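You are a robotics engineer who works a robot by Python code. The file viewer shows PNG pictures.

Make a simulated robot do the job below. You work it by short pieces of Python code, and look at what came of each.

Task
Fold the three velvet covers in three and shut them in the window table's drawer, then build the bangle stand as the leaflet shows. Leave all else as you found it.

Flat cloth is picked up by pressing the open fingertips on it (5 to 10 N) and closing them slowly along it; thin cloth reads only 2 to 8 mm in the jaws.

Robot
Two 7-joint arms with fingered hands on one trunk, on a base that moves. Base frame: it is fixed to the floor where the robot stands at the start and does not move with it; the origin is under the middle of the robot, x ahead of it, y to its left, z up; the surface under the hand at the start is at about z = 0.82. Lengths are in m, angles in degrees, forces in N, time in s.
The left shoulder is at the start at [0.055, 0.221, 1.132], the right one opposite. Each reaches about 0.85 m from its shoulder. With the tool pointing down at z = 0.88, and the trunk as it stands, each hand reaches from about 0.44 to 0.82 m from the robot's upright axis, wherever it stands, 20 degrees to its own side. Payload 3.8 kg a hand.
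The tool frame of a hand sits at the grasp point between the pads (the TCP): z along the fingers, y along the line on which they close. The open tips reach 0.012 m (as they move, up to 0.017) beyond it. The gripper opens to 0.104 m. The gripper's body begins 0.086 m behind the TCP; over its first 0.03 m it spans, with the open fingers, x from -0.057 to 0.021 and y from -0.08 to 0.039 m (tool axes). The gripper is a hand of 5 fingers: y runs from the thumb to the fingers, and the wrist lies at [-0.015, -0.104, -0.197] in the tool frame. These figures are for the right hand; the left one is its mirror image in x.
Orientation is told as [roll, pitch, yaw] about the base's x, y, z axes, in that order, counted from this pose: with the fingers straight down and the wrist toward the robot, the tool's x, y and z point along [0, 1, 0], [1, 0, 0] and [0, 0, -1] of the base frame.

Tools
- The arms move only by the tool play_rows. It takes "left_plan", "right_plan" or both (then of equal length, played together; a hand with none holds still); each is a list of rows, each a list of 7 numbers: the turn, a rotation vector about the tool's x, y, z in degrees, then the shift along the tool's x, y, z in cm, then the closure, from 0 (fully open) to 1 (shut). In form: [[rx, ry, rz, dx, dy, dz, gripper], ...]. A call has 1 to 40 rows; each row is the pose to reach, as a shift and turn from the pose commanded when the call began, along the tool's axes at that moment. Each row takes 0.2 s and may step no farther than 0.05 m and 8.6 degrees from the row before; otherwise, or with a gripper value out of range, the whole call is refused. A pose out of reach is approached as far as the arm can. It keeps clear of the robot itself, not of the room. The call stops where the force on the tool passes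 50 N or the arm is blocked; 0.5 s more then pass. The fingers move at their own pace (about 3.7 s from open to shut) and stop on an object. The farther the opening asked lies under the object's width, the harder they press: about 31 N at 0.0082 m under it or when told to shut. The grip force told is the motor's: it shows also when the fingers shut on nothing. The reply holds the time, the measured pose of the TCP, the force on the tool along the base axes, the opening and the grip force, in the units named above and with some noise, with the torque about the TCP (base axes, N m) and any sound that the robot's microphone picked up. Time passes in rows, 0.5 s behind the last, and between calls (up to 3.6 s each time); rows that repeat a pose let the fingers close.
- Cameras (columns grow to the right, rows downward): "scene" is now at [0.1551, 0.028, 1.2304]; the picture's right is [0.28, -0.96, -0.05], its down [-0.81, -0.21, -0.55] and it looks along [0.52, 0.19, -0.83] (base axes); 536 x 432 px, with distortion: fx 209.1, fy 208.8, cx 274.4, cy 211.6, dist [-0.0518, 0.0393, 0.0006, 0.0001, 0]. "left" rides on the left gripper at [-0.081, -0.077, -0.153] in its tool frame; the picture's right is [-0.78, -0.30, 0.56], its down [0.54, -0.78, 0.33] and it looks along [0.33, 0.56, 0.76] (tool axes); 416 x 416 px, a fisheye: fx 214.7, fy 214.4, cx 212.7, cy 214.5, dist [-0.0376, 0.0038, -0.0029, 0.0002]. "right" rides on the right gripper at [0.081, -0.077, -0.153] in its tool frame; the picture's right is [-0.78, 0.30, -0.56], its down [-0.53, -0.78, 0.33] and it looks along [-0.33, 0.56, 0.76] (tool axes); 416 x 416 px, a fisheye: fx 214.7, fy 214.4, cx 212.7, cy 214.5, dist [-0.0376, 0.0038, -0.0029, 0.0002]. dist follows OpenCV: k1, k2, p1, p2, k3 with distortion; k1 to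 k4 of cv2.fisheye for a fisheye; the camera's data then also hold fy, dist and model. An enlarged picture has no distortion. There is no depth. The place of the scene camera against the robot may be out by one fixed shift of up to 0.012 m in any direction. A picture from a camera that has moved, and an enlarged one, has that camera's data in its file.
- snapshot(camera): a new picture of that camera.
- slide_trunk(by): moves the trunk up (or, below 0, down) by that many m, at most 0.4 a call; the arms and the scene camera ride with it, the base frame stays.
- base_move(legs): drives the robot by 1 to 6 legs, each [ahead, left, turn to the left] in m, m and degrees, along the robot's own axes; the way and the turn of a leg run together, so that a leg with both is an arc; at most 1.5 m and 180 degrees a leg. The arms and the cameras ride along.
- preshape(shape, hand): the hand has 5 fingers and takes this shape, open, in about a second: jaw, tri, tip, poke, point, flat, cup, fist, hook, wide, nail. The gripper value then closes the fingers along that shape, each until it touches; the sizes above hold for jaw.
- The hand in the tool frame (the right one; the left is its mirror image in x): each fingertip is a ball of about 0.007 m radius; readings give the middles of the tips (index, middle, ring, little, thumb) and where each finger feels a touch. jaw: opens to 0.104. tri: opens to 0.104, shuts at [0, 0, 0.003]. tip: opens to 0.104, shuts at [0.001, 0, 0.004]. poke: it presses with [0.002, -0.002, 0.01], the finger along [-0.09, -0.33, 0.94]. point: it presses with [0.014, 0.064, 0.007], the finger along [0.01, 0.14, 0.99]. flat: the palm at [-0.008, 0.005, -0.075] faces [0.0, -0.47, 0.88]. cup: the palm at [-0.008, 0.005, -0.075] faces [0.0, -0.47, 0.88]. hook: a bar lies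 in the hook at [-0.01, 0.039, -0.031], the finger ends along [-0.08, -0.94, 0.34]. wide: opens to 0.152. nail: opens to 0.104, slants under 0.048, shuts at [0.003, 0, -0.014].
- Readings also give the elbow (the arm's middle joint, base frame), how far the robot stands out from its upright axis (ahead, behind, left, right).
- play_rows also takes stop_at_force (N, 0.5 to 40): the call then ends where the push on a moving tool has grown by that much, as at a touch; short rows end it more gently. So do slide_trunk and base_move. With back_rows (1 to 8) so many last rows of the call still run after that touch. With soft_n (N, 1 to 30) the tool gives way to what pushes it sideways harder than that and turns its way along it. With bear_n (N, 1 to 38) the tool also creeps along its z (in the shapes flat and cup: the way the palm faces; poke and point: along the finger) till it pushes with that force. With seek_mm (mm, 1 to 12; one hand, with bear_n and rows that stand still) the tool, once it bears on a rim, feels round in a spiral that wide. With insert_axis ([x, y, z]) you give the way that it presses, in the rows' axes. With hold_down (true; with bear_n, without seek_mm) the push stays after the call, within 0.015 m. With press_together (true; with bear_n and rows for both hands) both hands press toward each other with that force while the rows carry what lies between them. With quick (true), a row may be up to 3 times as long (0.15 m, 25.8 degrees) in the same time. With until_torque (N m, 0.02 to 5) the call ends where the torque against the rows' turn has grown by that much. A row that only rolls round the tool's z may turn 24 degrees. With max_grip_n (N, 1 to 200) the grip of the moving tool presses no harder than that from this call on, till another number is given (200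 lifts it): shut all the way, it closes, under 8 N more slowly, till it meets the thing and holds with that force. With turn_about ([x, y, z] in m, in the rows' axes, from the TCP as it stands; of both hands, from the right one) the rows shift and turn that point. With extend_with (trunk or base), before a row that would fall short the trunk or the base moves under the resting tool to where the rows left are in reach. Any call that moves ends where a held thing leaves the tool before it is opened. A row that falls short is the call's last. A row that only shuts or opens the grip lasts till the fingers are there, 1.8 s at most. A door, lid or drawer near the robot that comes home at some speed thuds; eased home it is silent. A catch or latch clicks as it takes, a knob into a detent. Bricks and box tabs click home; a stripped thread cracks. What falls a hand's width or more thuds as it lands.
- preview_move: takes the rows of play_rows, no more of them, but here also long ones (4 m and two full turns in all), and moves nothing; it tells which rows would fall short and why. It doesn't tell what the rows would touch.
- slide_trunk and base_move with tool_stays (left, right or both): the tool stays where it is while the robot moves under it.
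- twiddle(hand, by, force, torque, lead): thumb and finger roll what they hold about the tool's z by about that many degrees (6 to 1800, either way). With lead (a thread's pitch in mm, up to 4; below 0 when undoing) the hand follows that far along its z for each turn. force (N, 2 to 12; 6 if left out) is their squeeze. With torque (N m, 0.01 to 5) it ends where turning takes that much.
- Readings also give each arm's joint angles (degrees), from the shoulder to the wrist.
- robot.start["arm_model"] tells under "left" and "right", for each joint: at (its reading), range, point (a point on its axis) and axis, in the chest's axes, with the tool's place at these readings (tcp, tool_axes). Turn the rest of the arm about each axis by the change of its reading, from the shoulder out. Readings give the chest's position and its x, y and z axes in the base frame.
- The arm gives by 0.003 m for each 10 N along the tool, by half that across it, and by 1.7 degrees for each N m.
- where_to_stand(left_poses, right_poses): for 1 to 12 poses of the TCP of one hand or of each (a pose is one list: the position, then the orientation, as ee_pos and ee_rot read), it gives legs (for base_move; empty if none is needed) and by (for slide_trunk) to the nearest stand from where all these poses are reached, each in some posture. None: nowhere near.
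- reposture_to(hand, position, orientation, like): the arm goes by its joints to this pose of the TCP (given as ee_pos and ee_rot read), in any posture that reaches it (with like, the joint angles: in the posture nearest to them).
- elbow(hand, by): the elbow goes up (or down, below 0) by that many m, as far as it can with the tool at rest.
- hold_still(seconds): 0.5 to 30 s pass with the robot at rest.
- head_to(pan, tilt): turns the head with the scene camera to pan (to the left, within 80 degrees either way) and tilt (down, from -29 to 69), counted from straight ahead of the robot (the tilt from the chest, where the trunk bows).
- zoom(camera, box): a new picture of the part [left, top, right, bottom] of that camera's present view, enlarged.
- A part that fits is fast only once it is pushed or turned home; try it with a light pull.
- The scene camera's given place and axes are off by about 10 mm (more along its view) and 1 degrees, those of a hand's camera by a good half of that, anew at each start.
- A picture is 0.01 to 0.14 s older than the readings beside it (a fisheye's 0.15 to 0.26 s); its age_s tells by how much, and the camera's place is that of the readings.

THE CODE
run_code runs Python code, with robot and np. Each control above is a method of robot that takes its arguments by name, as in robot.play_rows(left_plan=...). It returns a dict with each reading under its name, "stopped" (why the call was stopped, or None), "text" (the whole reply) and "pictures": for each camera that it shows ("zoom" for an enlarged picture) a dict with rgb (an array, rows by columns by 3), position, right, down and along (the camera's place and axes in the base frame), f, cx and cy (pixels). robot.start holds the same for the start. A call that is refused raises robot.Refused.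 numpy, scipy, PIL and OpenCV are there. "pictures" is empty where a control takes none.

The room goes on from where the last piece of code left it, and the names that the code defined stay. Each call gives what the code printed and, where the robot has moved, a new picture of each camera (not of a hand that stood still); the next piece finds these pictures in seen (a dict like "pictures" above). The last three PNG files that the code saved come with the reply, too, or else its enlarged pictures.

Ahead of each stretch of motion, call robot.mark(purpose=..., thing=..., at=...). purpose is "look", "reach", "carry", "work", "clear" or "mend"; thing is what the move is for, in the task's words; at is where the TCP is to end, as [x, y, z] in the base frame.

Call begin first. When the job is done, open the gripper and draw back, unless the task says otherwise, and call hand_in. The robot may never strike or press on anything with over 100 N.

Request:
begin()

```text
The code runs in /workdir/runs/start0.
clock: 0.0
left_ee_pos: [0.463, 0.3786, 0.8472]
left_ee_rot: [-0.2, -0.4, 0.2]
left_contact_force: [0.0, 0.0, 0.0]
left_moment: [0.0, 0.0, 0.0]
left_grip_width: 0.1036
left_grasp_force: 0.0
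left_shape: jaw
left_fingertips: [[-0.0053, 0.0584, 0.0035], [0.0106, 0.0586, 0.0044], [0.0278, 0.0591, 0.0], [0.0431, 0.0574, -0.0188], [0.0001, -0.0583, 0.0025]]
left_joint angles: [-1.2, 47.2, 16.6, 120.8, 45.1, -75.3, 12.7]
left_elbow: [0.0491, 0.441, 0.9379]
right_ee_pos: [0.5785, -0.0474, 0.9033]
right_ee_rot: [0.0, 0.1, 0.2]
right_contact_force: [0.0, 0.0, 0.0]
right_moment: [0.0, 0.0, 0.0]
right_grip_width: 0.1036
right_grasp_force: 0.0
right_shape: jaw
right_fingertips: [[0.0061, 0.0581, 0.0031], [-0.0114, 0.0587, 0.0041], [-0.0276, 0.0585, 0.0001], [-0.0421, 0.0568, -0.0189], [0.0004, -0.0588, 0.0019]]
right_joint angles: [51.5, 10.8, -36.5, 98.8, 12.2, -96.6, 37.4]
right_elbow: [0.2679, -0.2589, 0.9339]
trunk travel left (down, up): [-0.212, 0.245]
robot x, y, heading: [0.0004, 0.0019, -0.1]
stands out: [0.66, 0.32, 0.52, 0.33]
chest position: [0.0159, 0.0002, 1.1383]
chest axes: [[0.9875, 0.0, -0.1573], [0.0, 1.0, -0.0001], [0.1573, 0.0001, 0.9875]]
head pan, tilt: [16.7, 47.8]
at 0 s; pictures: scene, right, left
```

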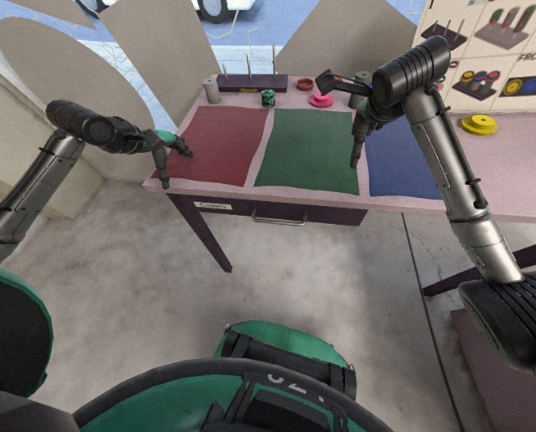

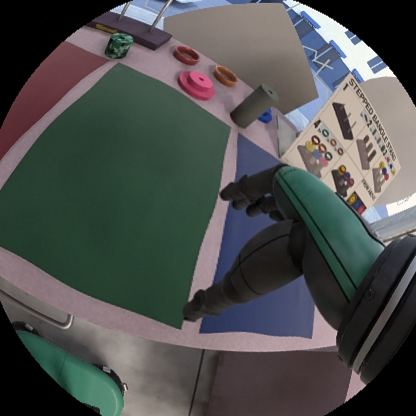

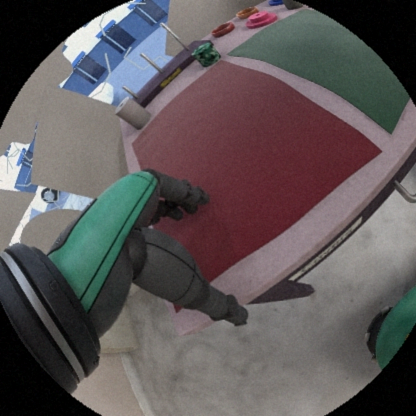

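```python
import numpy as np, cv2
from PIL import Image
print(robot.start.keys())
for k,v in robot.start['pictures'].items():
    print(k,{a:b for a,b in v.items() if a!='rgb'})
print(robot.start['arm_model'])
z1=robot.zoom(camera='scene',box=[400,0,536,120])
print(z1['text'])
z2=robot.zoom(camera='scene',box=[190,30,400,130])
z3=robot.zoom(camera='right',box=[275,75,405,225])
for i,z in enumerate([z1,z2,z3]):
    p=z['pictures']['zoom']; print({a:b for a,b in p.items() if a!='rgb'},p['rgb'].shape)
```

```text
dict_keys(['stopped', 'text', 'clock', 'left_ee_pos', 'left_ee_rot', 'left_contact_force', 'left_moment', 'left_grip_width', 'left_grasp_force', 'left_shape', 'left_fingertips', 'left_joint angles', 'left_elbow', 'right_ee_pos', 'right_ee_rot', 'right_contact_force', 'right_moment', 'right_grip_width', 'right_grasp_force', 'right_shape', 'right_fingertips', 'right_joint angles', 'right_elbow', 'trunk travel left (down, up)', 'robot x, y, heading', 'stands out', 'chest position', 'chest axes', 'head pan, tilt', 'pictures', 'arm_model'])
scene {'position': array([0.1551, 0.028 , 1.2304]), 'right': array([ 0.284 , -0.9578, -0.0452]), 'down': array([-0.8066, -0.2132, -0.5513]), 'along': array([ 0.5184,  0.193 , -0.8331]), 'f': 209.1, 'cx': 274.4, 'cy': 211.6, 'fy': 208.8, 'dist': array([-0.0518,  0.0393,  0.0006,  0.0001,  0.    ]), 'model': 'radial', 'age_s': 0.114}
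right {'position': array([0.5033, 0.0344, 1.0556]), 'right': array([ 0.2979, -0.776 ,  0.556 ]), 'down': array([-0.7758, -0.5361, -0.3326]), 'along': array([ 0.5562, -0.3323, -0.7618]), 'f': 214.7, 'cx': 212.7, 'cy': 214.5, 'fy': 214.4, 'dist': array([-0.0376,  0.0038, -0.0029,  0.0002]), 'model': 'fisheye', 'age_s': 0.194}
left {'position': array([0.3868, 0.298 , 0.9998]), 'right': array([-0.2903, -0.7784, -0.5565]), 'down': array([-0.775 ,  0.5324, -0.3403]), 'along': array([ 0.5612,  0.3326, -0.7579]), 'f': 214.7, 'cx': 212.7, 'cy': 214.5, 'fy': 214.4, 'dist': array([-0.0376,  0.0038, -0.0029,  0.0002]), 'model': 'fisheye', 'age_s': 0.232}
{'left': {'at': [-1.22, 47.23, 16.57, 120.81, 45.12, -75.31, 12.75], 'range': [[-66.0, 170.0], [-23.0, 147.0], [-147.0, 147.0], [2.0, 144.0], [-164.0, 164.0], [-115.0, 115.0], [-172.0, 172.0]], 'point': [[0.0397, 0.152, 0.0002], [0.0397, 0.221, 0.0002], [0.0384, 0.2853, -0.0592], [0.064, 0.4411, -0.1924], [0.1657, 0.4407, -0.1532], [0.3518, 0.3939, -0.0395], [0.3917, 0.3939, -0.0774]], 'axis': [[0.0, -1.0, -0.0001], [0.9998, 0.0, -0.0211], [0.0144, -0.7342, 0.6788], [0.2703, -0.6508, -0.7095], [-0.8342, 0.2097, -0.5101], [-0.1499, -0.9763, -0.1562], [-0.725, 0.0011, 0.6888]], 'slides': [False, False, False, False, False, False, False], 'tcp': [0.4873, 0.3785, -0.2168], 'tool_axes': [[-0.0021, 1.0, -0.0038], [0.9864, 0.0027, 0.1645], [0.1645, -0.0034, -0.9864]]}, 'right': {'at': [51.48, 10.83, -36.45, 98.82, 12.17, -96.61, 37.44], 'range': [[-66.0, 170.0], [-23.0, 147.0], [-147.0, 147.0], [2.0, 144.0], [-164.0, 164.0], [-115.0, 115.0], [-172.0, 172.0]], 'point': [[0.0397, -0.1522, 0.0002], [0.0397, -0.2212, 0.0002], [0.107, -0.2377, -0.0534], [0.2816, -0.2588, -0.1618], [0.3553, -0.1981, -0.1092], [0.4586, -0.0631, 0.0351], [0.4982,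 -0.0629, -0.0031]], 'axis': [[0.0, -1.0, -0.0001], [-0.6226, 0.0001, -0.7826], [0.7686, -0.1878, -0.6115], [0.2517, -0.7901, 0.559], [0.4633, 0.6054, 0.6472], [0.4251, -0.7926, 0.4372], [0.7192, 0.0025, -0.6948]], 'slides': [False, False, False, False, False, False, False], 'tcp': [0.5925, -0.0476, -0.1434], 'tool_axes': [[-0.0034, 1.0, 0.0001], [0.9877, 0.0033, 0.1562], [0.1562, 0.0006, -0.9877]]}}
3.56 times; it has an f, cx and cy of its own
{'position': array([0.1551, 0.028 , 1.2304]), 'right': array([ 0.284 , -0.9578, -0.0452]), 'down': array([-0.8066, -0.2132, -0.5513]), 'along': array([ 0.5184,  0.193 , -0.8331]), 'f': 745.4, 'cx': -411.0, 'cy': 754.2, 'age_s': 0.114} (434, 536, 3)
{'position': array([0.1551, 0.028 , 1.2304]), 'right': array([ 0.284 , -0.9578, -0.0452]), 'down': array([-0.8066, -0.2132, -0.5513]), 'along': array([ 0.5184,  0.193 , -0.8331]), 'f': 524.4, 'cx': 215.3, 'cy': 552.3, 'age_s': 0.114} (434, 536, 3)
{'position': array([0.5033, 0.0344, 1.0556]), 'right': array([ 0.2979, -0.776 ,  0.556 ]), 'down': array([-0.7758, -0.5361, -0.3326]), 'along': array([ 0.5562, -0.3323, -0.7618]), 'f': 187.6, 'cx': 13.4, 'cy': 402.2, 'age_s': 0.194} (416, 416, 3)
at 0 s; pictures: 002_zoom.png, 003_zoom.png, 004_zoom.png
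```

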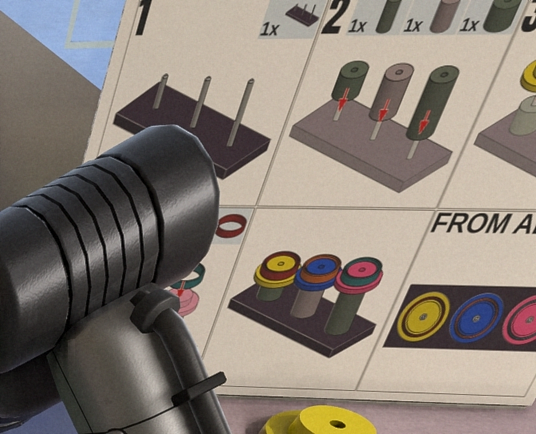

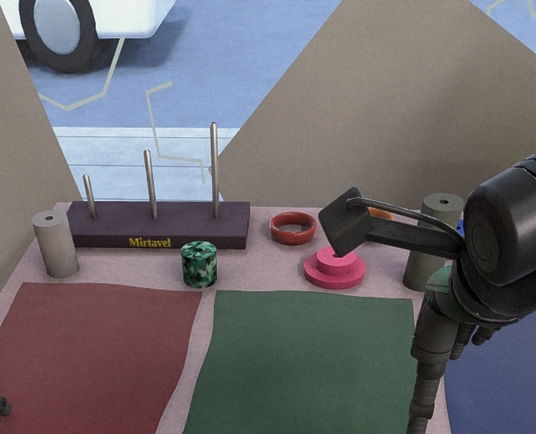

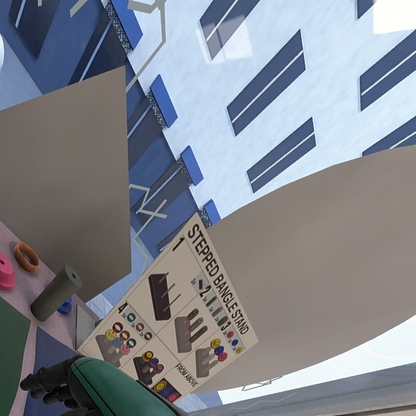

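```python
robot.mark(purpose='look',thing='leaflet',at=[0.5785,-0.0474,0.9033])
r=robot.head_to(pan=-15,tilt=25)
print(r['text'])
```

```text
clock: 1.4
left_ee_pos: [0.463, 0.3786, 0.8472]
left_ee_rot: [-0.2, -0.4, 0.2]
left_contact_force: [-0.1, -0.1, 0.1]
left_moment: [0.01, -0.01, 0.01]
left_grip_width: 0.1036
left_grasp_force: 0.0
left_shape: jaw
left_fingertips: [[-0.0053, 0.0584, 0.0035], [0.0106, 0.0586, 0.0044], [0.0278, 0.0591, 0.0], [0.0431, 0.0574, -0.0188], [0.0001, -0.0583, 0.0025]]
left_joint angles: [-1.2, 47.2, 16.6, 120.8, 45.1, -75.3, 12.7]
left_elbow: [0.0491, 0.441, 0.9379]
right_ee_pos: [0.5785, -0.0474, 0.9033]
right_ee_rot: [0.0, 0.1, 0.2]
right_contact_force: [0.1, 0.0, 0.1]
right_moment: [0.0, 0.02, 0.0]
right_grip_width: 0.1036
right_grasp_force: 0.1
right_shape: jaw
right_fingertips: [[0.0061, 0.0581, 0.0031], [-0.0114, 0.0587, 0.0041], [-0.0276, 0.0585, 0.0001], [-0.0421, 0.0568, -0.0189], [0.0004, -0.0588, 0.0019]]
right_joint angles: [51.5, 10.8, -36.5, 98.8, 12.2, -96.6, 37.4]
right_elbow: [0.2679, -0.2589, 0.9339]
trunk travel left (down, up): [-0.212, 0.245]
robot x, y, heading: [0.0004, 0.0019, -0.1]
stands out: [0.66, 0.32, 0.52, 0.33]
chest position: [0.0159, 0.0002, 1.1383]
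chest axes: [[0.9875, 0.0, -0.1573], [0.0, 1.0, -0.0001], [0.1573, 0.0001, 0.9875]]
head pan, tilt: [-14.9, 25.1]
at 1 s; pictures: scene
```

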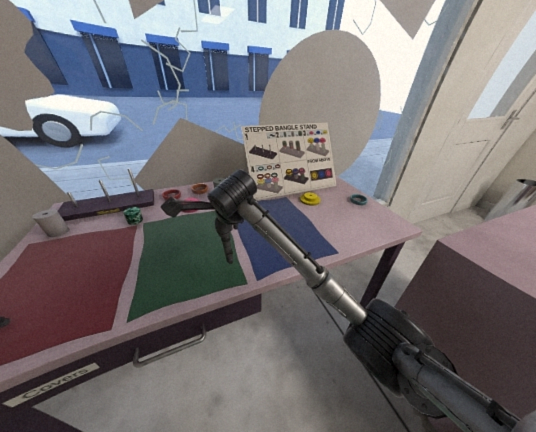

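```python
sc1=seen['scene']
print({a:b for a,b in sc1.items() if a!='rgb'})
z1=robot.zoom(camera='scene',box=[238,118,340,202])
z2=robot.zoom(camera='scene',box=[270,128,338,166])
z3=robot.zoom(camera='scene',box=[246,156,338,200])
zz1=[z1,z2,z3]
```

```text
{'position': array([ 0.1812, -0.03  ,  1.2698]), 'right': array([-0.2542, -0.9663,  0.0406]), 'down': array([-0.5472,  0.1091, -0.8298]), 'along': array([ 0.7974, -0.2331, -0.5565]), 'f': 209.1, 'cx': 274.4, 'cy': 211.6, 'fy': 208.8, 'dist': array([-0.0518,  0.0393,  0.0006,  0.0001,  0.    ]), 'model': 'radial', 'age_s': 0.111}
at 1 s; pictures: 007_zoom.png, 008_zoom.png, 009_zoom.png
```

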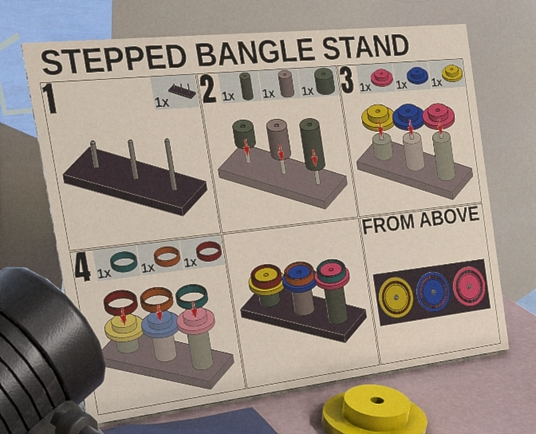

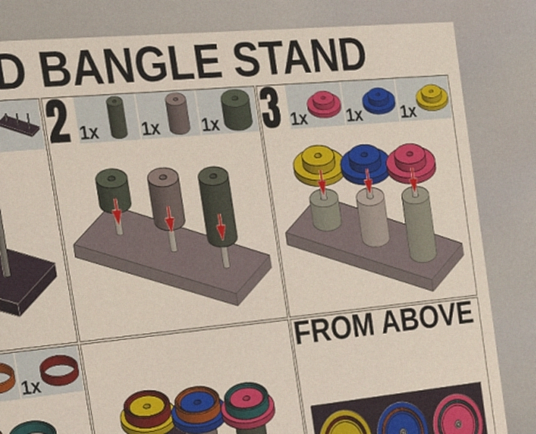

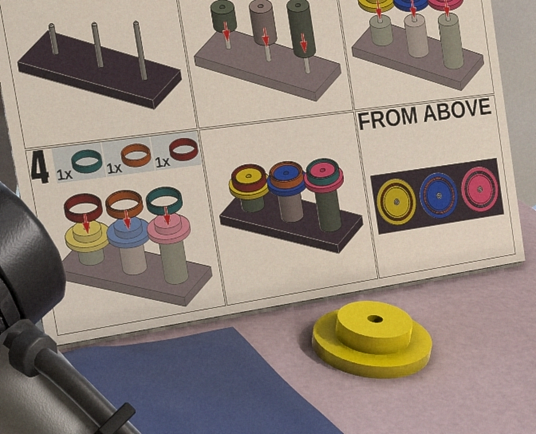

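```python
def cam_ray(p,u,v):
    f=p['f']; fy=p.get('fy',f)
    K=np.array([[f,0,p['cx']],[0,fy,p['cy']],[0,0,1.]])
    pt=np.array([[[u,v]]],float)
    m=p.get('model')
    if m=='fisheye':
        x,y=cv2.fisheye.undistortPoints(pt,K,np.array(p['dist'],float).reshape(4,1))[0,0]
    elif m=='radial':
        x,y=cv2.undistortPointsIter(pt,K,np.array(p['dist'],float),None,None,(cv2.TERM_CRITERIA_COUNT|cv2.TERM_CRITERIA_EPS,50,1e-9))[0,0]
    else:
        x=(u-p['cx'])/f; y=(v-p['cy'])/fy
    d=x*np.array(p['right'])+y*np.array(p['down'])+np.array(p['along'])
    return d/np.linalg.norm(d)
def hit(p,u,v,z=0.82):
    d=cam_ray(p,u,v); o=np.array(p['position']); t=(z-o[2])/d[2]
    return o+t*d
def proj(p,P):
    P=np.atleast_2d(np.array(P,float))
    Q=P-np.array(p['position'])
    X=Q@np.array(p['right']);Y=Q@np.array(p['down']);Z=Q@np.array(p['along'])
    f=p['f']; fy=p.get('fy',f); m=p.get('model')
    if m=='fisheye':
        r=np.hypot(X,Y); th=np.arctan2(r,Z); k=p['dist']
        td=th*(1+k[0]*th**2+k[1]*th**4+k[2]*th**6+k[3]*th**8)
        s=td/np.maximum(r,1e-9); x=X*s;y=Y*s
        bad=th>1.5
    else:
        bad=Z<=0.01
        Z=np.where(bad,1,Z); x=X/Z;y=Y/Z
        if m=='radial':
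            k1,k2,p1,p2,k3=p['dist']; r2=x*x+y*y; c=1+k1*r2+k2*r2**2+k3*r2**3
            x,y=x*c+2*p1*x*y+p2*(r2+2*x*x), y*c+p1*(r2+2*y*y)+2*p2*x*y
    uv=np.stack([f*x+p['cx'],fy*y+p['cy']],1); uv[bad]=-1e4
    return uv
def topdown(p,xr,yr,z=0.82,ppm=1000,grid=0.05,name=None):
    xs=np.arange(xr[1],xr[0],-1/ppm); ys=np.arange(yr[1],yr[0],-1/ppm)
    X,Y=np.meshgrid(xs,ys,indexing='ij')
    uv=proj(p,np.stack([X.ravel(),Y.ravel(),np.full(X.size,z)],1)).reshape(X.shape+(2,)).astype(np.float32)
    im=cv2.remap(np.ascontiguousarray(p['rgb']),uv[...,0],uv[...,1],cv2.INTER_CUBIC)
    if grid:
        ov=im.copy()
        for x in np.arange(np.ceil(xr[0]/grid)*grid,xr[1],grid):
            r=int(round((xr[1]-x)*ppm)); cv2.line(ov,(0,r),(im.shape[1],r),(255,255,255),1)
        for y in np.arange(np.ceil(yr[0]/grid)*grid,yr[1],grid):
            c=int(round((yr[1]-y)*ppm)); cv2.line(ov,(c,0),(c,im.shape[0]),(255,255,255),1)
        im=cv2.addWeighted(ov,0.3,im,0.7,0)
        for x in np.arange(np.ceil(xr[0]/grid)*grid,xr[1],grid):
            r=int(round((xr[1]-x)*ppm)); cv2.putText(im,'%.2f'%x,(0,r-2),0,0.38,(255,255,0),1)
        for y in np.arange(np.ceil(yr[0]/grid)*grid,yr[1],grid):
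            c=int(round((yr[1]-y)*ppm)); cv2.putText(im,'%.2f'%y,(c+1,10),0,0.38,(255,255,0),1)
    if name: Image.fromarray(im).save(name)
    return im
def tri(rays):
    A=np.zeros((3,3));b=np.zeros(3)
    for o,d in rays:
        M=np.eye(3)-np.outer(d,d);A+=M;b+=M@o
    X=np.linalg.solve(A,b)
    return X,[float(np.linalg.norm((np.eye(3)-np.outer(d,d))@(X-o))) for o,d in rays]
def ray(p,u,v): return (np.array(p['position']),cam_ray(p,u,v))
sc0=robot.start['pictures']['scene']; L0=robot.start['pictures']['left']; R0=robot.start['pictures']['right']
topdown(sc0,(0.3,1.0),(-0.6,0.6),ppm=900,name='a.png')
topdown(sc1,(0.3,1.0),(-0.8,0.5),ppm=900,name='b.png')
topdown(R0,(0.3,1.0),(-0.6,0.6),ppm=900,name='c.png')
```

```text
at 1 s; pictures: a.png, b.png, c.png
```

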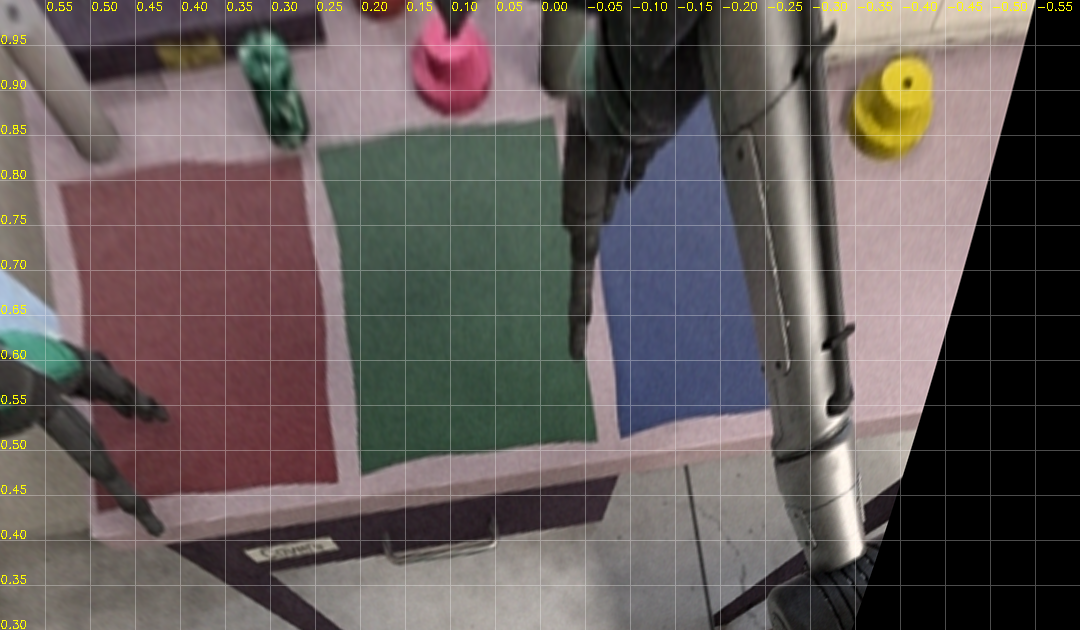

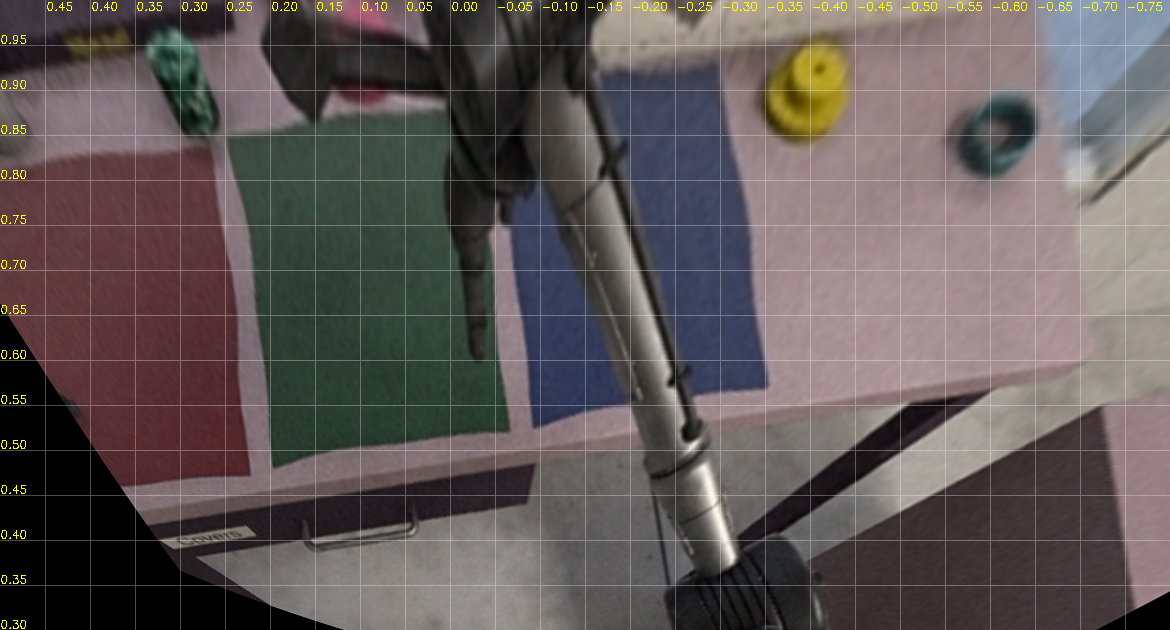

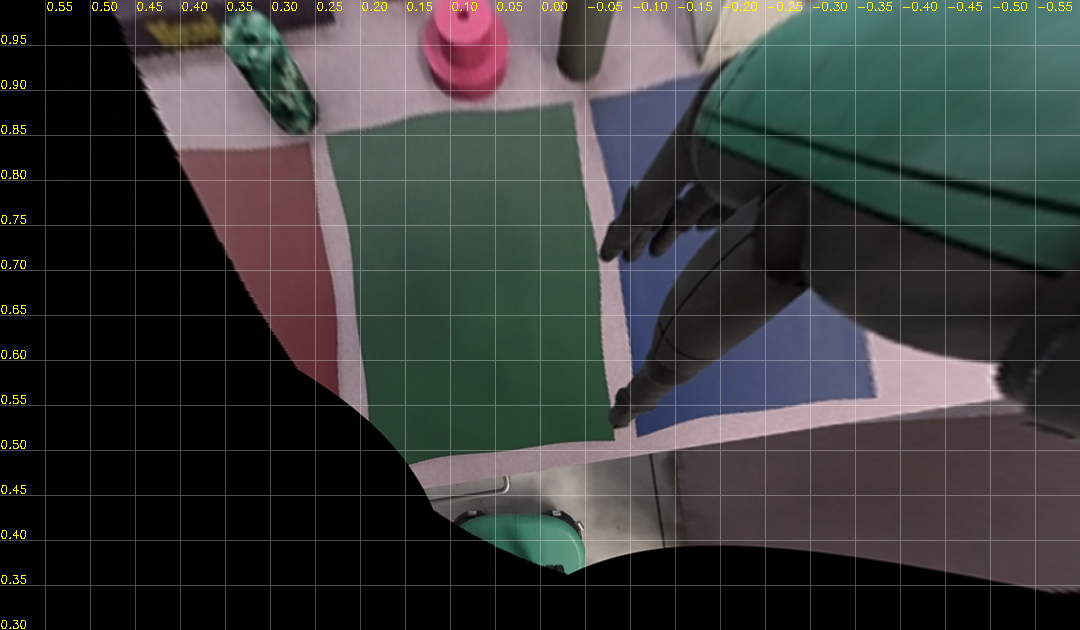

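```python
robot.mark(purpose='look',thing='floor space beside the window table',at=[0.5785,-0.0474,0.9033])
r=robot.head_to(pan=-60,tilt=45)
sc2=r['pictures']['scene']
print({a:b for a,b in sc2.items() if a!='rgb'})
topdown(sc2,(-0.8,1.2),(-1.6,0.6),z=0.0,ppm=400,grid=0.1,name='a.png')
topdown(sc0,(-0.3,1.5),(-1.0,1.4),z=0.0,ppm=400,grid=0.1,name='b.png')
```

```text
Traceback (most recent call last):
  File "code5", line 4, in <module>
    sc2=r['pictures']['scene']
        ~~~~~~~~~~~~~^^^^^^^^^
KeyError: 'scene'
at 3 s; pictures: scene
```

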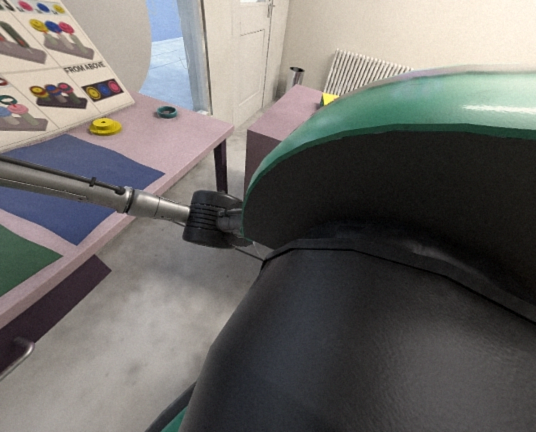

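```python
sc2=seen['scene']
print({a:b for a,b in sc2.items() if a!='rgb'})
topdown(sc0,(-0.3,1.5),(-1.2,1.4),z=0.0,ppm=400,grid=0.1,name='b.png')
topdown(sc1,(-0.3,1.5),(-1.6,1.0),z=0.0,ppm=400,grid=0.1,name='a.png')
print(hit(sc0,450,311,0),hit(sc1,396,305,0))
print(tri([ray(sc1,437,243),ray(sc2,247,130)]))
def big(p,box,s,name):
    l,t,r_,b=box
    im=cv2.resize(np.ascontiguousarray(p['rgb'][t:b,l:r_]),None,fx=s,fy=s,interpolation=cv2.INTER_CUBIC)
    step=10 if s>=4 else 20
    for u in range((l//step+1)*step,r_,step):
        x=int((u-l+0.5)*s); cv2.line(im,(x,0),(x,6),(255,255,0),1); cv2.putText(im,str(u),(x-10,16),0,0.33,(255,255,0),1)
    for v in range((t//step+1)*step,b,step):
        y=int((v-t+0.5)*s); cv2.line(im,(0,y),(6,y),(255,255,0),1); cv2.putText(im,str(v),(8,y+4),0,0.33,(255,255,0),1)
    Image.fromarray(im).save(name)
big(sc0,(135,150,385,290),4,'c.png')
```

```text
{'position': array([ 0.1136, -0.0868,  1.2419]), 'right': array([-0.8547, -0.5009,  0.1362]), 'down': array([-0.4614,  0.6128, -0.6416]), 'along': array([ 0.2379, -0.6112, -0.7549]), 'f': 209.1, 'cx': 274.4, 'cy': 211.6, 'fy': 208.8, 'dist': array([-0.0518,  0.0393,  0.0006,  0.0001,  0.    ]), 'model': 'radial', 'age_s': 0.125}
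[ 0.55704004 -0.75587587  0.        ] [ 0.73777314 -1.08354502  0.        ]
(array([ 0.52813047, -0.69607246,  0.83336505]), [0.004788501423981519, 0.004788501423981381])
at 3 s; pictures: b.png, a.png, c.png
```

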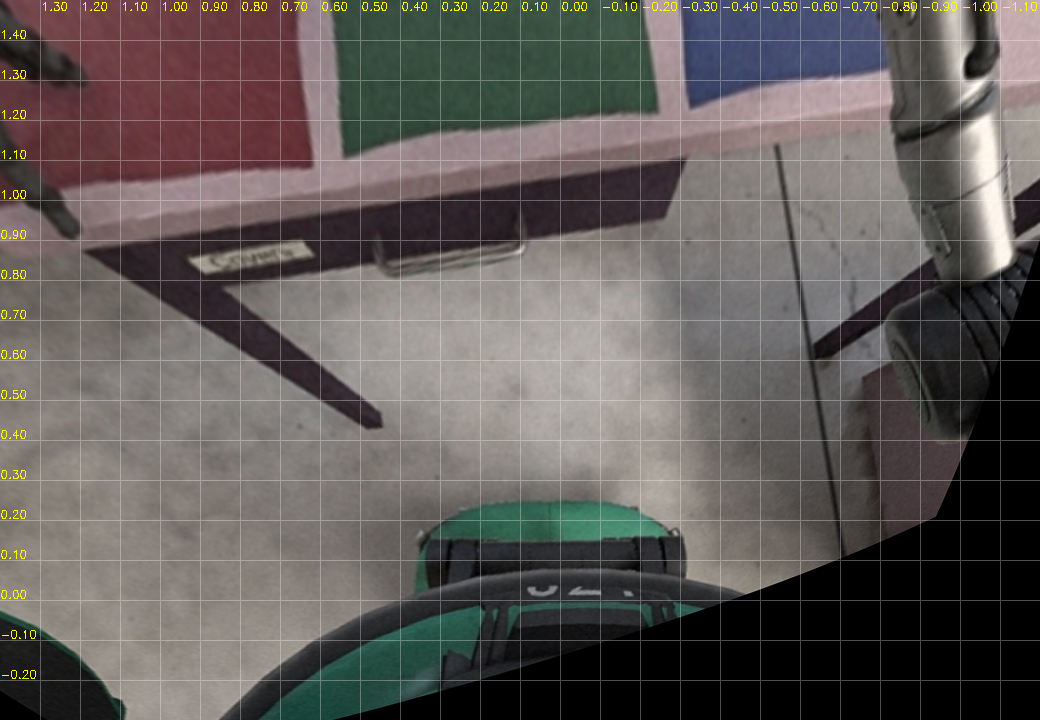

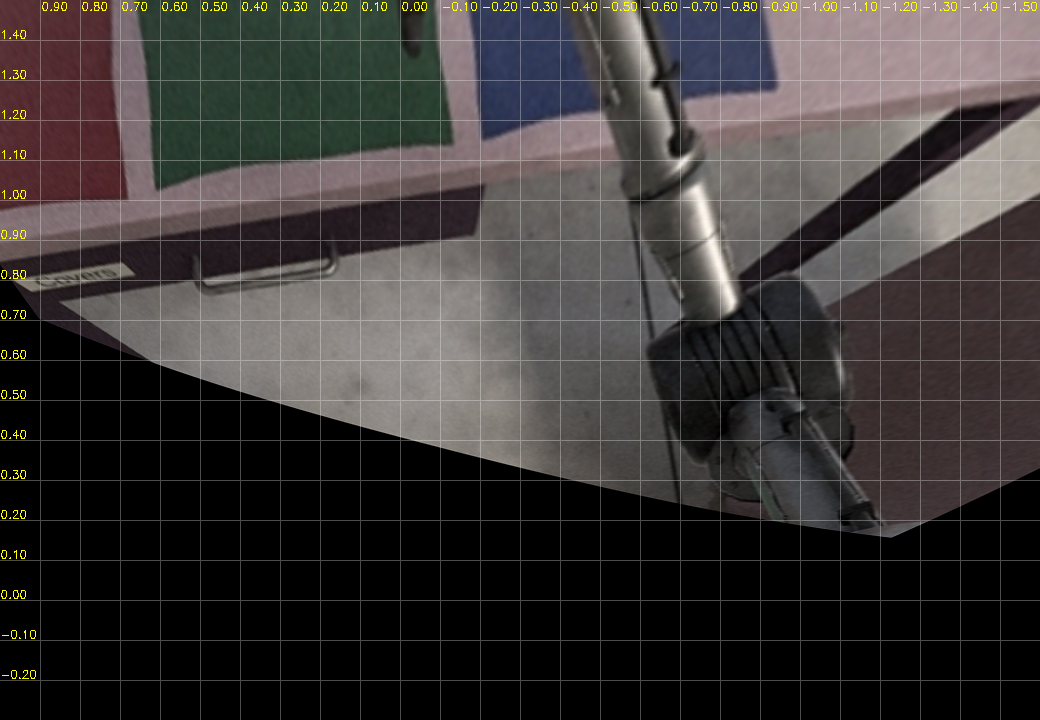

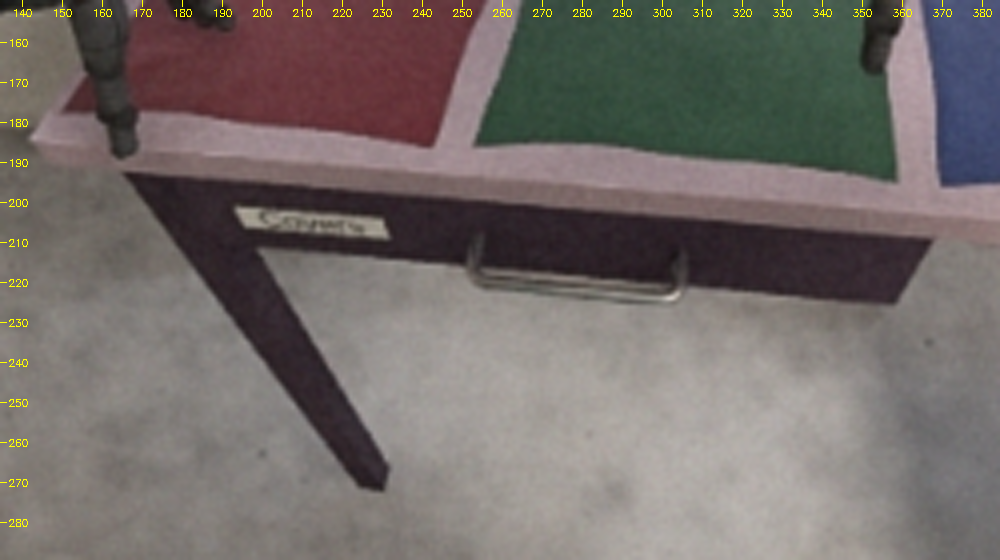

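```python
robot.mark(purpose='look',thing='velvet covers and drawer',at=[0.5785,-0.0474,0.9033])
r=robot.head_to(pan=9,tilt=35)
def snap(cam):
    return robot.snapshot(camera=cam)['pictures'][cam]
def zoomw(cam,P,half,p=None):
    p=p or snap(cam)
    u,v=proj(p,P)[0]; H,W=p['rgb'].shape[:2]
    hx=half; hy=half*H/W
    l=int(round(np.clip(u-hx,0,W-2*hx))); t=int(round(np.clip(v-hy,0,H-2*hy)))
    return robot.zoom(camera=cam,box=[l,t,int(l+2*hx),int(t+2*hy)])['pictures']['zoom']
sc3=snap('scene')
zA=zoomw('scene',[0.62,0.37,0.82],80,sc3)
zB=zoomw('scene',[0.65,0.08,0.82],80,sc3)
zC=zoomw('scene',[0.45,0.12,0.75],70,sc3)
```

```text
at 5 s; pictures: scene, 014_zoom.png, 015_zoom.png, 016_zoom.png
```

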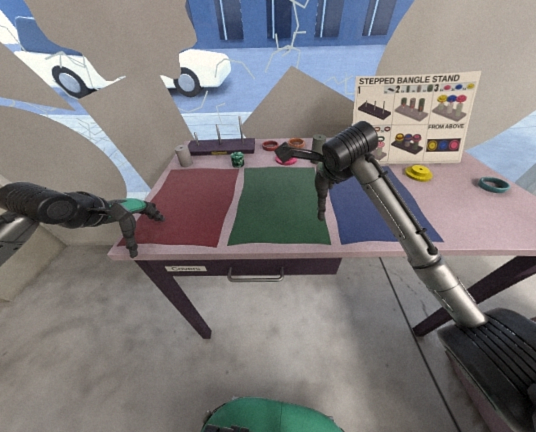

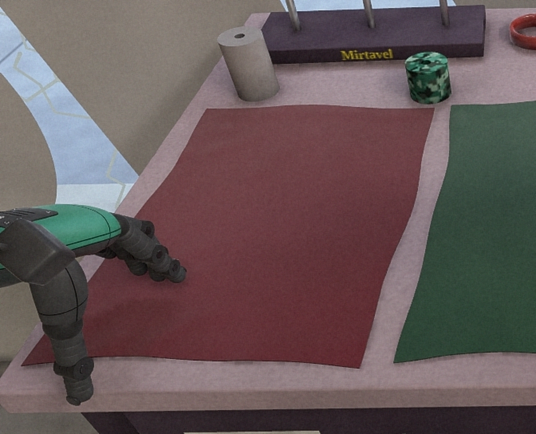

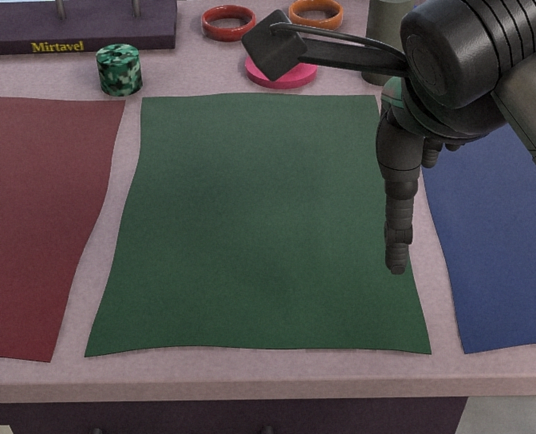

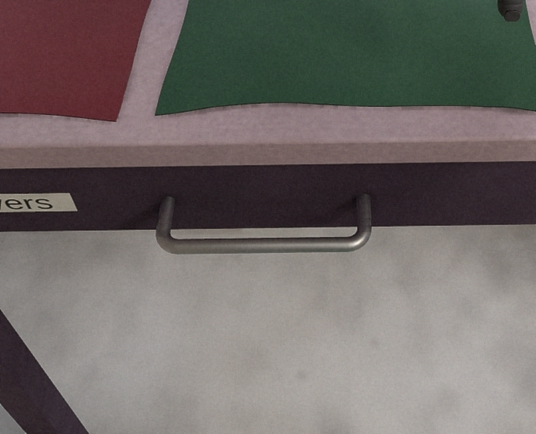

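```python
Ls=snap('left'); Rs=snap('right')
zL1=robot.zoom(camera='left',box=[300,90,416,206])['pictures']['zoom']
zL2=robot.zoom(camera='left',box=[160,20,300,160])['pictures']['zoom']
zR1=robot.zoom(camera='right',box=[0,230,130,360])['pictures']['zoom']
```

```text
at 5 s; pictures: 020_zoom.png, 021_zoom.png, 022_zoom.png
```

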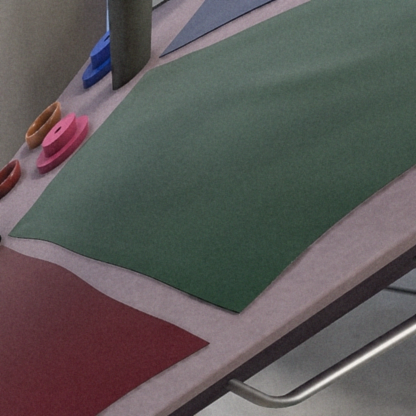

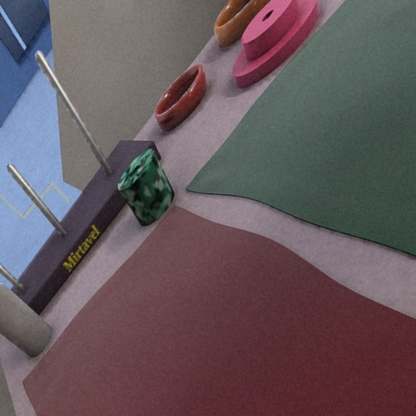

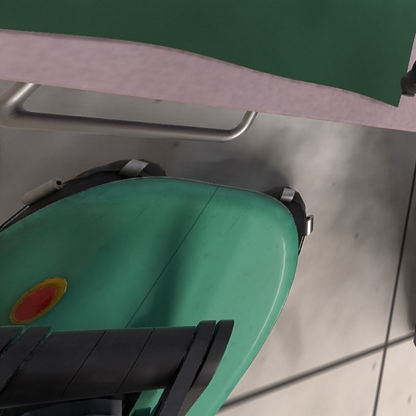

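```python
obs={
'gNL':[(zB,84,357),(zL1,238,312)],
'rNR':[(zA,360,367),(zL1,210,343)],
'gFL':[(zB,142,97),(zL2,187,190),(R0,118,63)],
'gFR':[(zB,374,95),(zL1,146,70),(R0,232,128)],
'gNR':[(zB,432,354),(zR1,398,106)],
'rFR':[(zA,434,107),(zL2,175,205)],
'rFL':[(zA,207,108),(zL2,23,383)],
'hL':[(zC,165,243),(zL1,283,402),(zR1,5,116)],
'hR':[(zC,362,241),(zR1,236,134)],
'hLroot':[(zC,167,200),(zL1,232,385)],
}
np.set_printoptions(precision=4,suppress=True,linewidth=160)
for k,o in obs.items():
    X,e=tri([ray(*a) for a in o]); print(k,X,np.round(e,4),[hit(*a,0.82)[:2].round(3).tolist() for a in o])
TH=np.radians(9)
for p,(a,b) in [(sc3,((108,253),(500,250)))]:
    print(hit(p,*a),hit(p,*b))
big(sc3,(100,130,536,300),2.4,'a.png') if False else None
topdown(sc3,(0.35,1.2),(-0.8,0.65),ppm=800,name='a.png');
```

```text
gNL [0.459 0.187 0.848] [0.0044 0.0044] [[0.473, 0.198], [0.478, 0.164]]
rNR [0.4506 0.209  0.8495] [0.004 0.004] [[0.466, 0.223], [0.468, 0.189]]
gFL [0.805  0.2231 0.8439] [0.0137 0.0053 0.0101] [[0.839, 0.249], [0.861, 0.207], [0.847, 0.236]]
gFR [ 0.8296 -0.0197  0.8508] [0.0077 0.0019 0.0093] [[0.874, -0.015], [0.917, -0.08], [0.887, -0.039]]
gNR [ 0.5086 -0.0701  0.8313] [0.0074 0.0074] [[0.512, -0.065], [0.512, -0.084]]
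rFR [0.7671 0.242  0.8581] [0.004 0.004] [[0.832, 0.268], [0.857, 0.226]]
rFL [0.7192 0.4632 0.8673] [0.0091 0.0091] [[0.798, 0.534], [0.814, 0.504]]
hL [0.4184 0.1712 0.7635] [0.0125 0.0066 0.008 ] [[0.384, 0.163], [0.413, 0.196], [0.44, 0.139]]
hR [0.441  0.0458 0.7473] [0.007 0.007] [[0.402, 0.048], [0.456, 0.038]]
hLroot [0.4403 0.1842 0.7788] [0.005 0.005] [[0.412, 0.17], [0.434, 0.203]]
[0.4083 0.4961 0.82  ] [ 0.5531 -0.4668  0.82  ]
at 5 s; pictures: a.png
```

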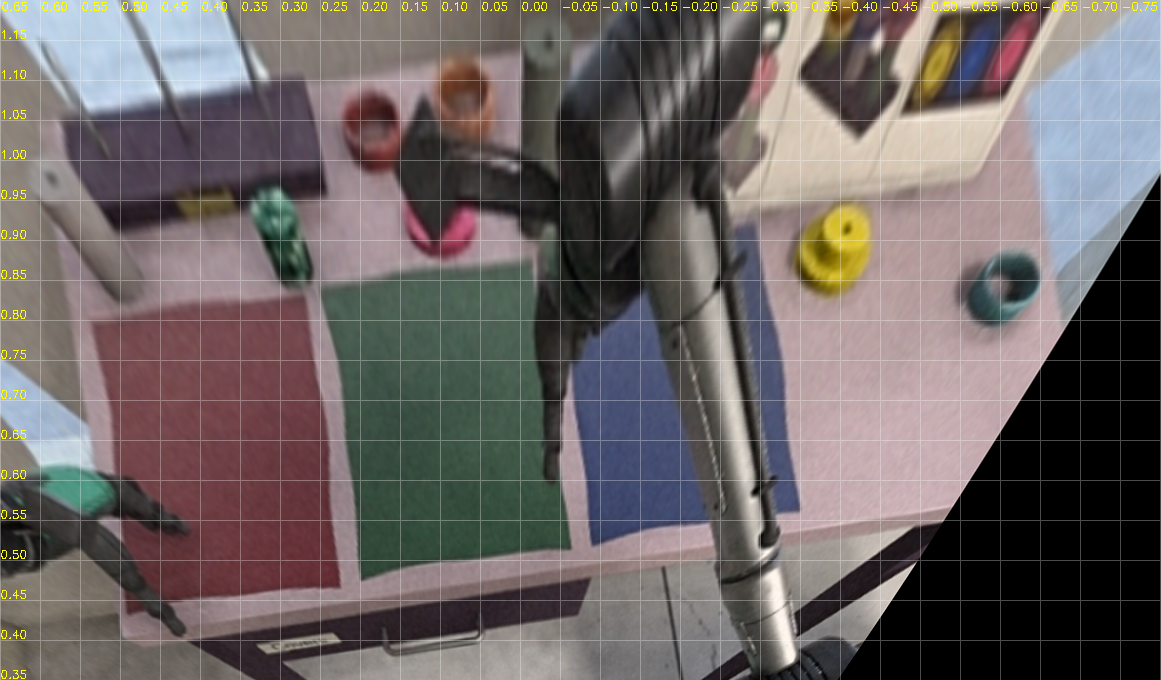

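```python
from scipy.spatial.transform import Rotation as Rot, Slerp
B0=np.array([[0,1,0],[1,0,0],[0,0,-1.]]).T
def Rtool(rpy): return Rot.from_euler('xyz',rpy,degrees=True).as_matrix()@B0
def rpy_of(R): return Rot.from_matrix(R@B0.T).as_euler('xyz',degrees=True)
state=r
def tips_world(st,h):
    return np.array(st[h+'_ee_pos'])+np.array(st[h+'_fingertips'])@Rtool(st[h+'_ee_rot']).T
def overlay(p,pts,rad=0.007,s=1,col=(255,255,0)):
    im=np.ascontiguousarray(p['rgb']).copy()
    if s!=1: im=cv2.resize(im,None,fx=s,fy=s,interpolation=cv2.INTER_CUBIC)
    for P in np.atleast_2d(pts):
        u,v=proj(p,P)[0]; d=np.dot(P-p['position'],p['along'])
        if abs(u)>5000: continue
        cv2.circle(im,(int((u+.5)*s),int((v+.5)*s)),max(2,int(rad*p['f']/d*s)),col,1)
    return im
def tile(ims,name,cols=2):
    h=max(i.shape[0] for i in ims);w=max(i.shape[1] for i in ims)
    rows=(len(ims)+cols-1)//cols
    out=np.zeros((rows*h,cols*w,3),np.uint8)
    for k,i in enumerate(ims): out[(k//cols)*h:(k//cols)*h+i.shape[0],(k%cols)*w:(k%cols)*w+i.shape[1]]=i
    Image.fromarray(out).save(name)
tl=tips_world(state,'left'); tr=tips_world(state,'right')
zs1=zoomw('scene',tl[[0,4]].mean(0),45,sc3); zs2=zoomw('scene',tr[[0,4]].mean(0),45,sc3)
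zl=zoomw('left',tl[[0,4]].mean(0),85,Ls); zr=zoomw('right',tr[[0,4]].mean(0),85,Rs)
tile([overlay(zs1,tl),overlay(zs2,tr),overlay(zl,tl),overlay(zr,tr)],'a.png')
for z,t in [(zs1,tl),(zs2,tr),(zl,tl),(zr,tr)]: print(proj(z,t).round(1).tolist())
```

```text
[[344.3, 125.0], [314.3, 123.0], [277.9, 112.6], [228.8, 84.2], [185.8, 329.5]]
[[256.7, 136.4], [295.4, 140.2], [333.4, 136.1], [375.7, 106.6], [278.8, 318.6]]
[[173.8, 79.0], [152.0, 95.9], [122.9, 109.6], [77.0, 116.4], [246.6, 324.4]]
[[241.3, 79.0], [265.5, 97.0], [292.5, 111.0], [337.9, 116.8], [170.2, 327.4]]
at 5 s; pictures: a.png
```

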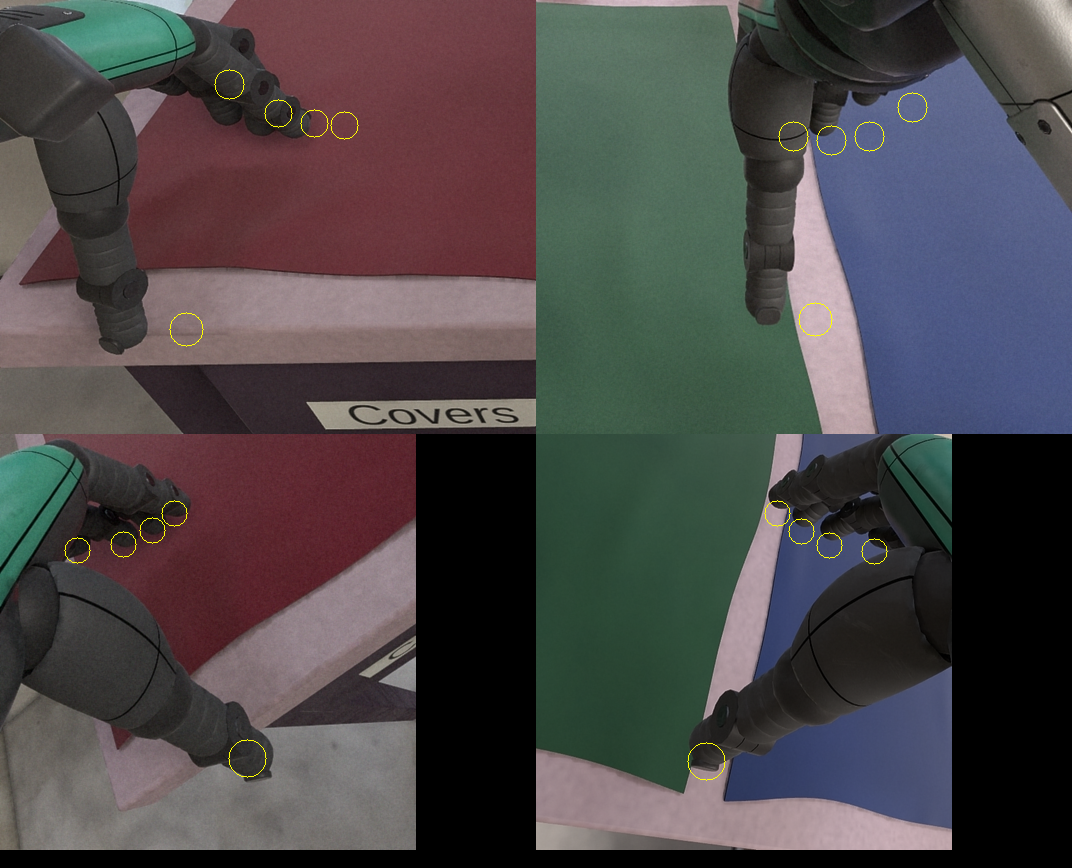

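```python
from scipy.optimize import least_squares
CAL={'scene':np.zeros(6),'left':np.zeros(6),'right':np.zeros(6)}
def camname(p): return p['cam']
for p in [sc0,sc1,sc2,sc3,zA,zB,zC,zs1,zs2]+[z['pictures']['zoom'] for z in zz1]: p['cam']='scene'
for p in [L0,Ls,zL1,zL2,zl]: p['cam']='left'
for p in [R0,Rs,zR1,zr]: p['cam']='right'
def cor(p,cal=None):
    c=(cal or CAL)[p['cam']]
    M=np.stack([p['right'],p['down'],p['along']],1)
    U,_,Vt=np.linalg.svd(M); M=U@Vt
    q=dict(p); q['position']=np.array(p['position'])+M@c[3:]
    M2=M@Rot.from_rotvec(c[:3]).as_matrix()
    q['right'],q['down'],q['along']=M2.T
    return q
def snap(cam):
    p=robot.snapshot(camera=cam)['pictures'][cam]; p['cam']=cam; return p
def zoomw(cam,P,half,p=None):
    p=p or snap(cam)
    u,v=proj(cor(p),P)[0]; H,W=p['rgb'].shape[:2]
    hx=half; hy=half*H/W
    l=int(round(np.clip(u-hx,0,W-2*hx))); t=int(round(np.clip(v-hy,0,H-2*hy)))
    z=robot.zoom(camera=cam,box=[l,t,int(l+2*hx),int(t+2*hy)])['pictures']['zoom']; z['cam']=cam
    return z
KNOWN=[(zs1,120,335,tl[4],.003),(zs1,298,123,tl[0],.003),(zs1,259,122,tl[1],.003),(zs2,230,307,tr[4],.003),(zs2,290,122,tr[2],.004),
(zl,177,67,tl[0],.0015),(zl,253,325,tl[4],.0015),(zr,247,60,tr[0],.0015),(zr,170,318,tr[4],.0015)]
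PLANE={'gNL','rNR','gFL','gFR','gNR','rFR','rFL'}
def BA(obs,known,plane,zprior=(0.822,0.01),verbose=True):
    names=list(obs); X0=[tri([ray(cor(a[0]),*a[1:3]) for a in obs[k]])[0] if len(obs[k])>1 else hit(cor(obs[k][0][0]),*obs[k][0][1:3]) for k in names]
    cams=['scene','left','right']
    x0=np.concatenate([CAL[c] for c in cams]+[[zprior[0]]]+X0)
    def res(x):
        cal={c:x[6*i:6*i+6] for i,c in enumerate(cams)}; out=[]
        for c in cams:
            sr,st=(np.radians(0.8),np.array([.009,.009,.012])) if c=='scene' else (np.radians(0.5),np.array([.004,.004,.006]))
            out+=list(cal[c][:3]/sr)+list(cal[c][3:]/st)
        out.append((x[18]-zprior[0])/zprior[1])
        def e(p,u,v,P,s):
            q=cor(p,cal); d=cam_ray(q,u,v); w=P-q['position']
            return list((w-d*(w@d))/np.hypot(s,np.linalg.norm(w)*1.5/p['f']))
        for p,u,v,P,s in known: out+=e(p,u,v,P,s)
        for i,k in enumerate(names):
            P=x[19+3*i:22+3*i]
            for a in obs[k]: out+=e(a[0],a[1],a[2],P,0.0015)
            if k in plane: out.append((P[2]-x[18])/0.0015)
        return np.array(out)
    s=least_squares(res,x0,loss='soft_l1',f_scale=2,x_scale=0.01)
    for i,c in enumerate(cams): CAL[c]=s.x[6*i:6*i+6].copy()
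    pts={k:s.x[19+3*i:22+3*i] for i,k in enumerate(names)}
    if verbose:
        print('cost',s.cost,'z',s.x[18])
        for c in cams: print(c,np.degrees(CAL[c][:3]),CAL[c][3:])
        for k in names: print(k,pts[k],np.round(tri([ray(cor(a[0]),*a[1:3]) for a in obs[k]])[1],4) if len(obs[k])>1 else '')
    return pts
pts=BA(obs,KNOWN,PLANE)
```

```text
cost 8.560733050319119 z 0.8231660140012134
scene [-0.0879  0.9664  0.3507] [0.0106 0.0023 0.0035]
left [-0.4166 -0.0464  0.3375] [-0.001   0.003   0.0068]
right [-0.3352 -0.1633  0.1221] [-0.0008  0.0059  0.0061]
gNL [0.4728 0.1768 0.823 ] [0.0006 0.0006]
rNR [0.4648 0.2005 0.8231] [0.0004 0.0004]
gFL [0.8285 0.2198 0.8234] [0.0006 0.0003 0.0004]
gFR [ 0.864  -0.0392  0.8232] [0.0016 0.003  0.0019]
gNR [ 0.5079 -0.0828  0.8231] [0.0001 0.0001]
rFR [0.8228 0.2376 0.8234] [0.0002 0.0002]
rFL [0.7916 0.4972 0.8231] [0.0002 0.0002]
hL [0.4206 0.1659 0.7497] [0.0011 0.0011 0.0016]
hR [0.4401 0.0343 0.7484] [0.0004 0.0004]
hLroot [0.4524 0.1751 0.7489] [0.0008 0.0008]
at 5 s; pictures: none, as the robot has not moved
```

```python
ZT=0.821
a=hit(cor(zA),20,392,ZT); b=hit(cor(zB),530,381,ZT); print(a,b,np.degrees(np.arctan2(b[0]-a[0],a[1]-b[1])))
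TH=np.radians(8.5); THD=8.5
U=np.array([np.cos(TH),np.sin(TH),0]); V=np.array([-np.sin(TH),np.cos(TH),0]); Z=np.array([0,0,1.])
def W(u,v,z): return u*U+v*V+z*Z
def T(P): P=np.array(P); return np.stack([P@U,P@V,P@Z],-1)
def tmap(p,ur,vr,z=None,ppm=1000,grid=0.05,name=None,raw=False):
    z=ZT if z is None else z
    q=cor(p); q=dict(q)
    for k in ['position','right','down','along']: q[k]=T(q[k])
    return topdown(q,ur,vr,z,ppm,0 if raw else grid,name)
tmap(sc3,(0.35,1.15),(-0.85,0.5),ppm=850,name='a.png')
tmap(sc1,(0.35,1.15),(-0.85,0.5),ppm=850,name='b.png')
for k in pts: print(k,T(pts[k]))
# drawer front corners
big(sc3,(110,235,360,300),4,'c.png')
```

```text
[0.4124 0.4463 0.821 ] [ 0.4937 -0.1523  0.821 ] 7.729580117454231
gNL [0.4937 0.105  0.823 ]
rNR [0.4893 0.1296 0.8231]
gFL [0.8519 0.0949 0.8234]
gFR [ 0.8487 -0.1664  0.8232]
gNR [ 0.4901 -0.157   0.8231]
rFR [0.8489 0.1134 0.8234]
rFL [0.8563 0.3747 0.8231]
hL [0.4405 0.1019 0.7497]
hR [ 0.4403 -0.0311  0.7484]
hLroot [0.4734 0.1063 0.7489]
at 5 s; pictures: a.png, b.png, c.png
```

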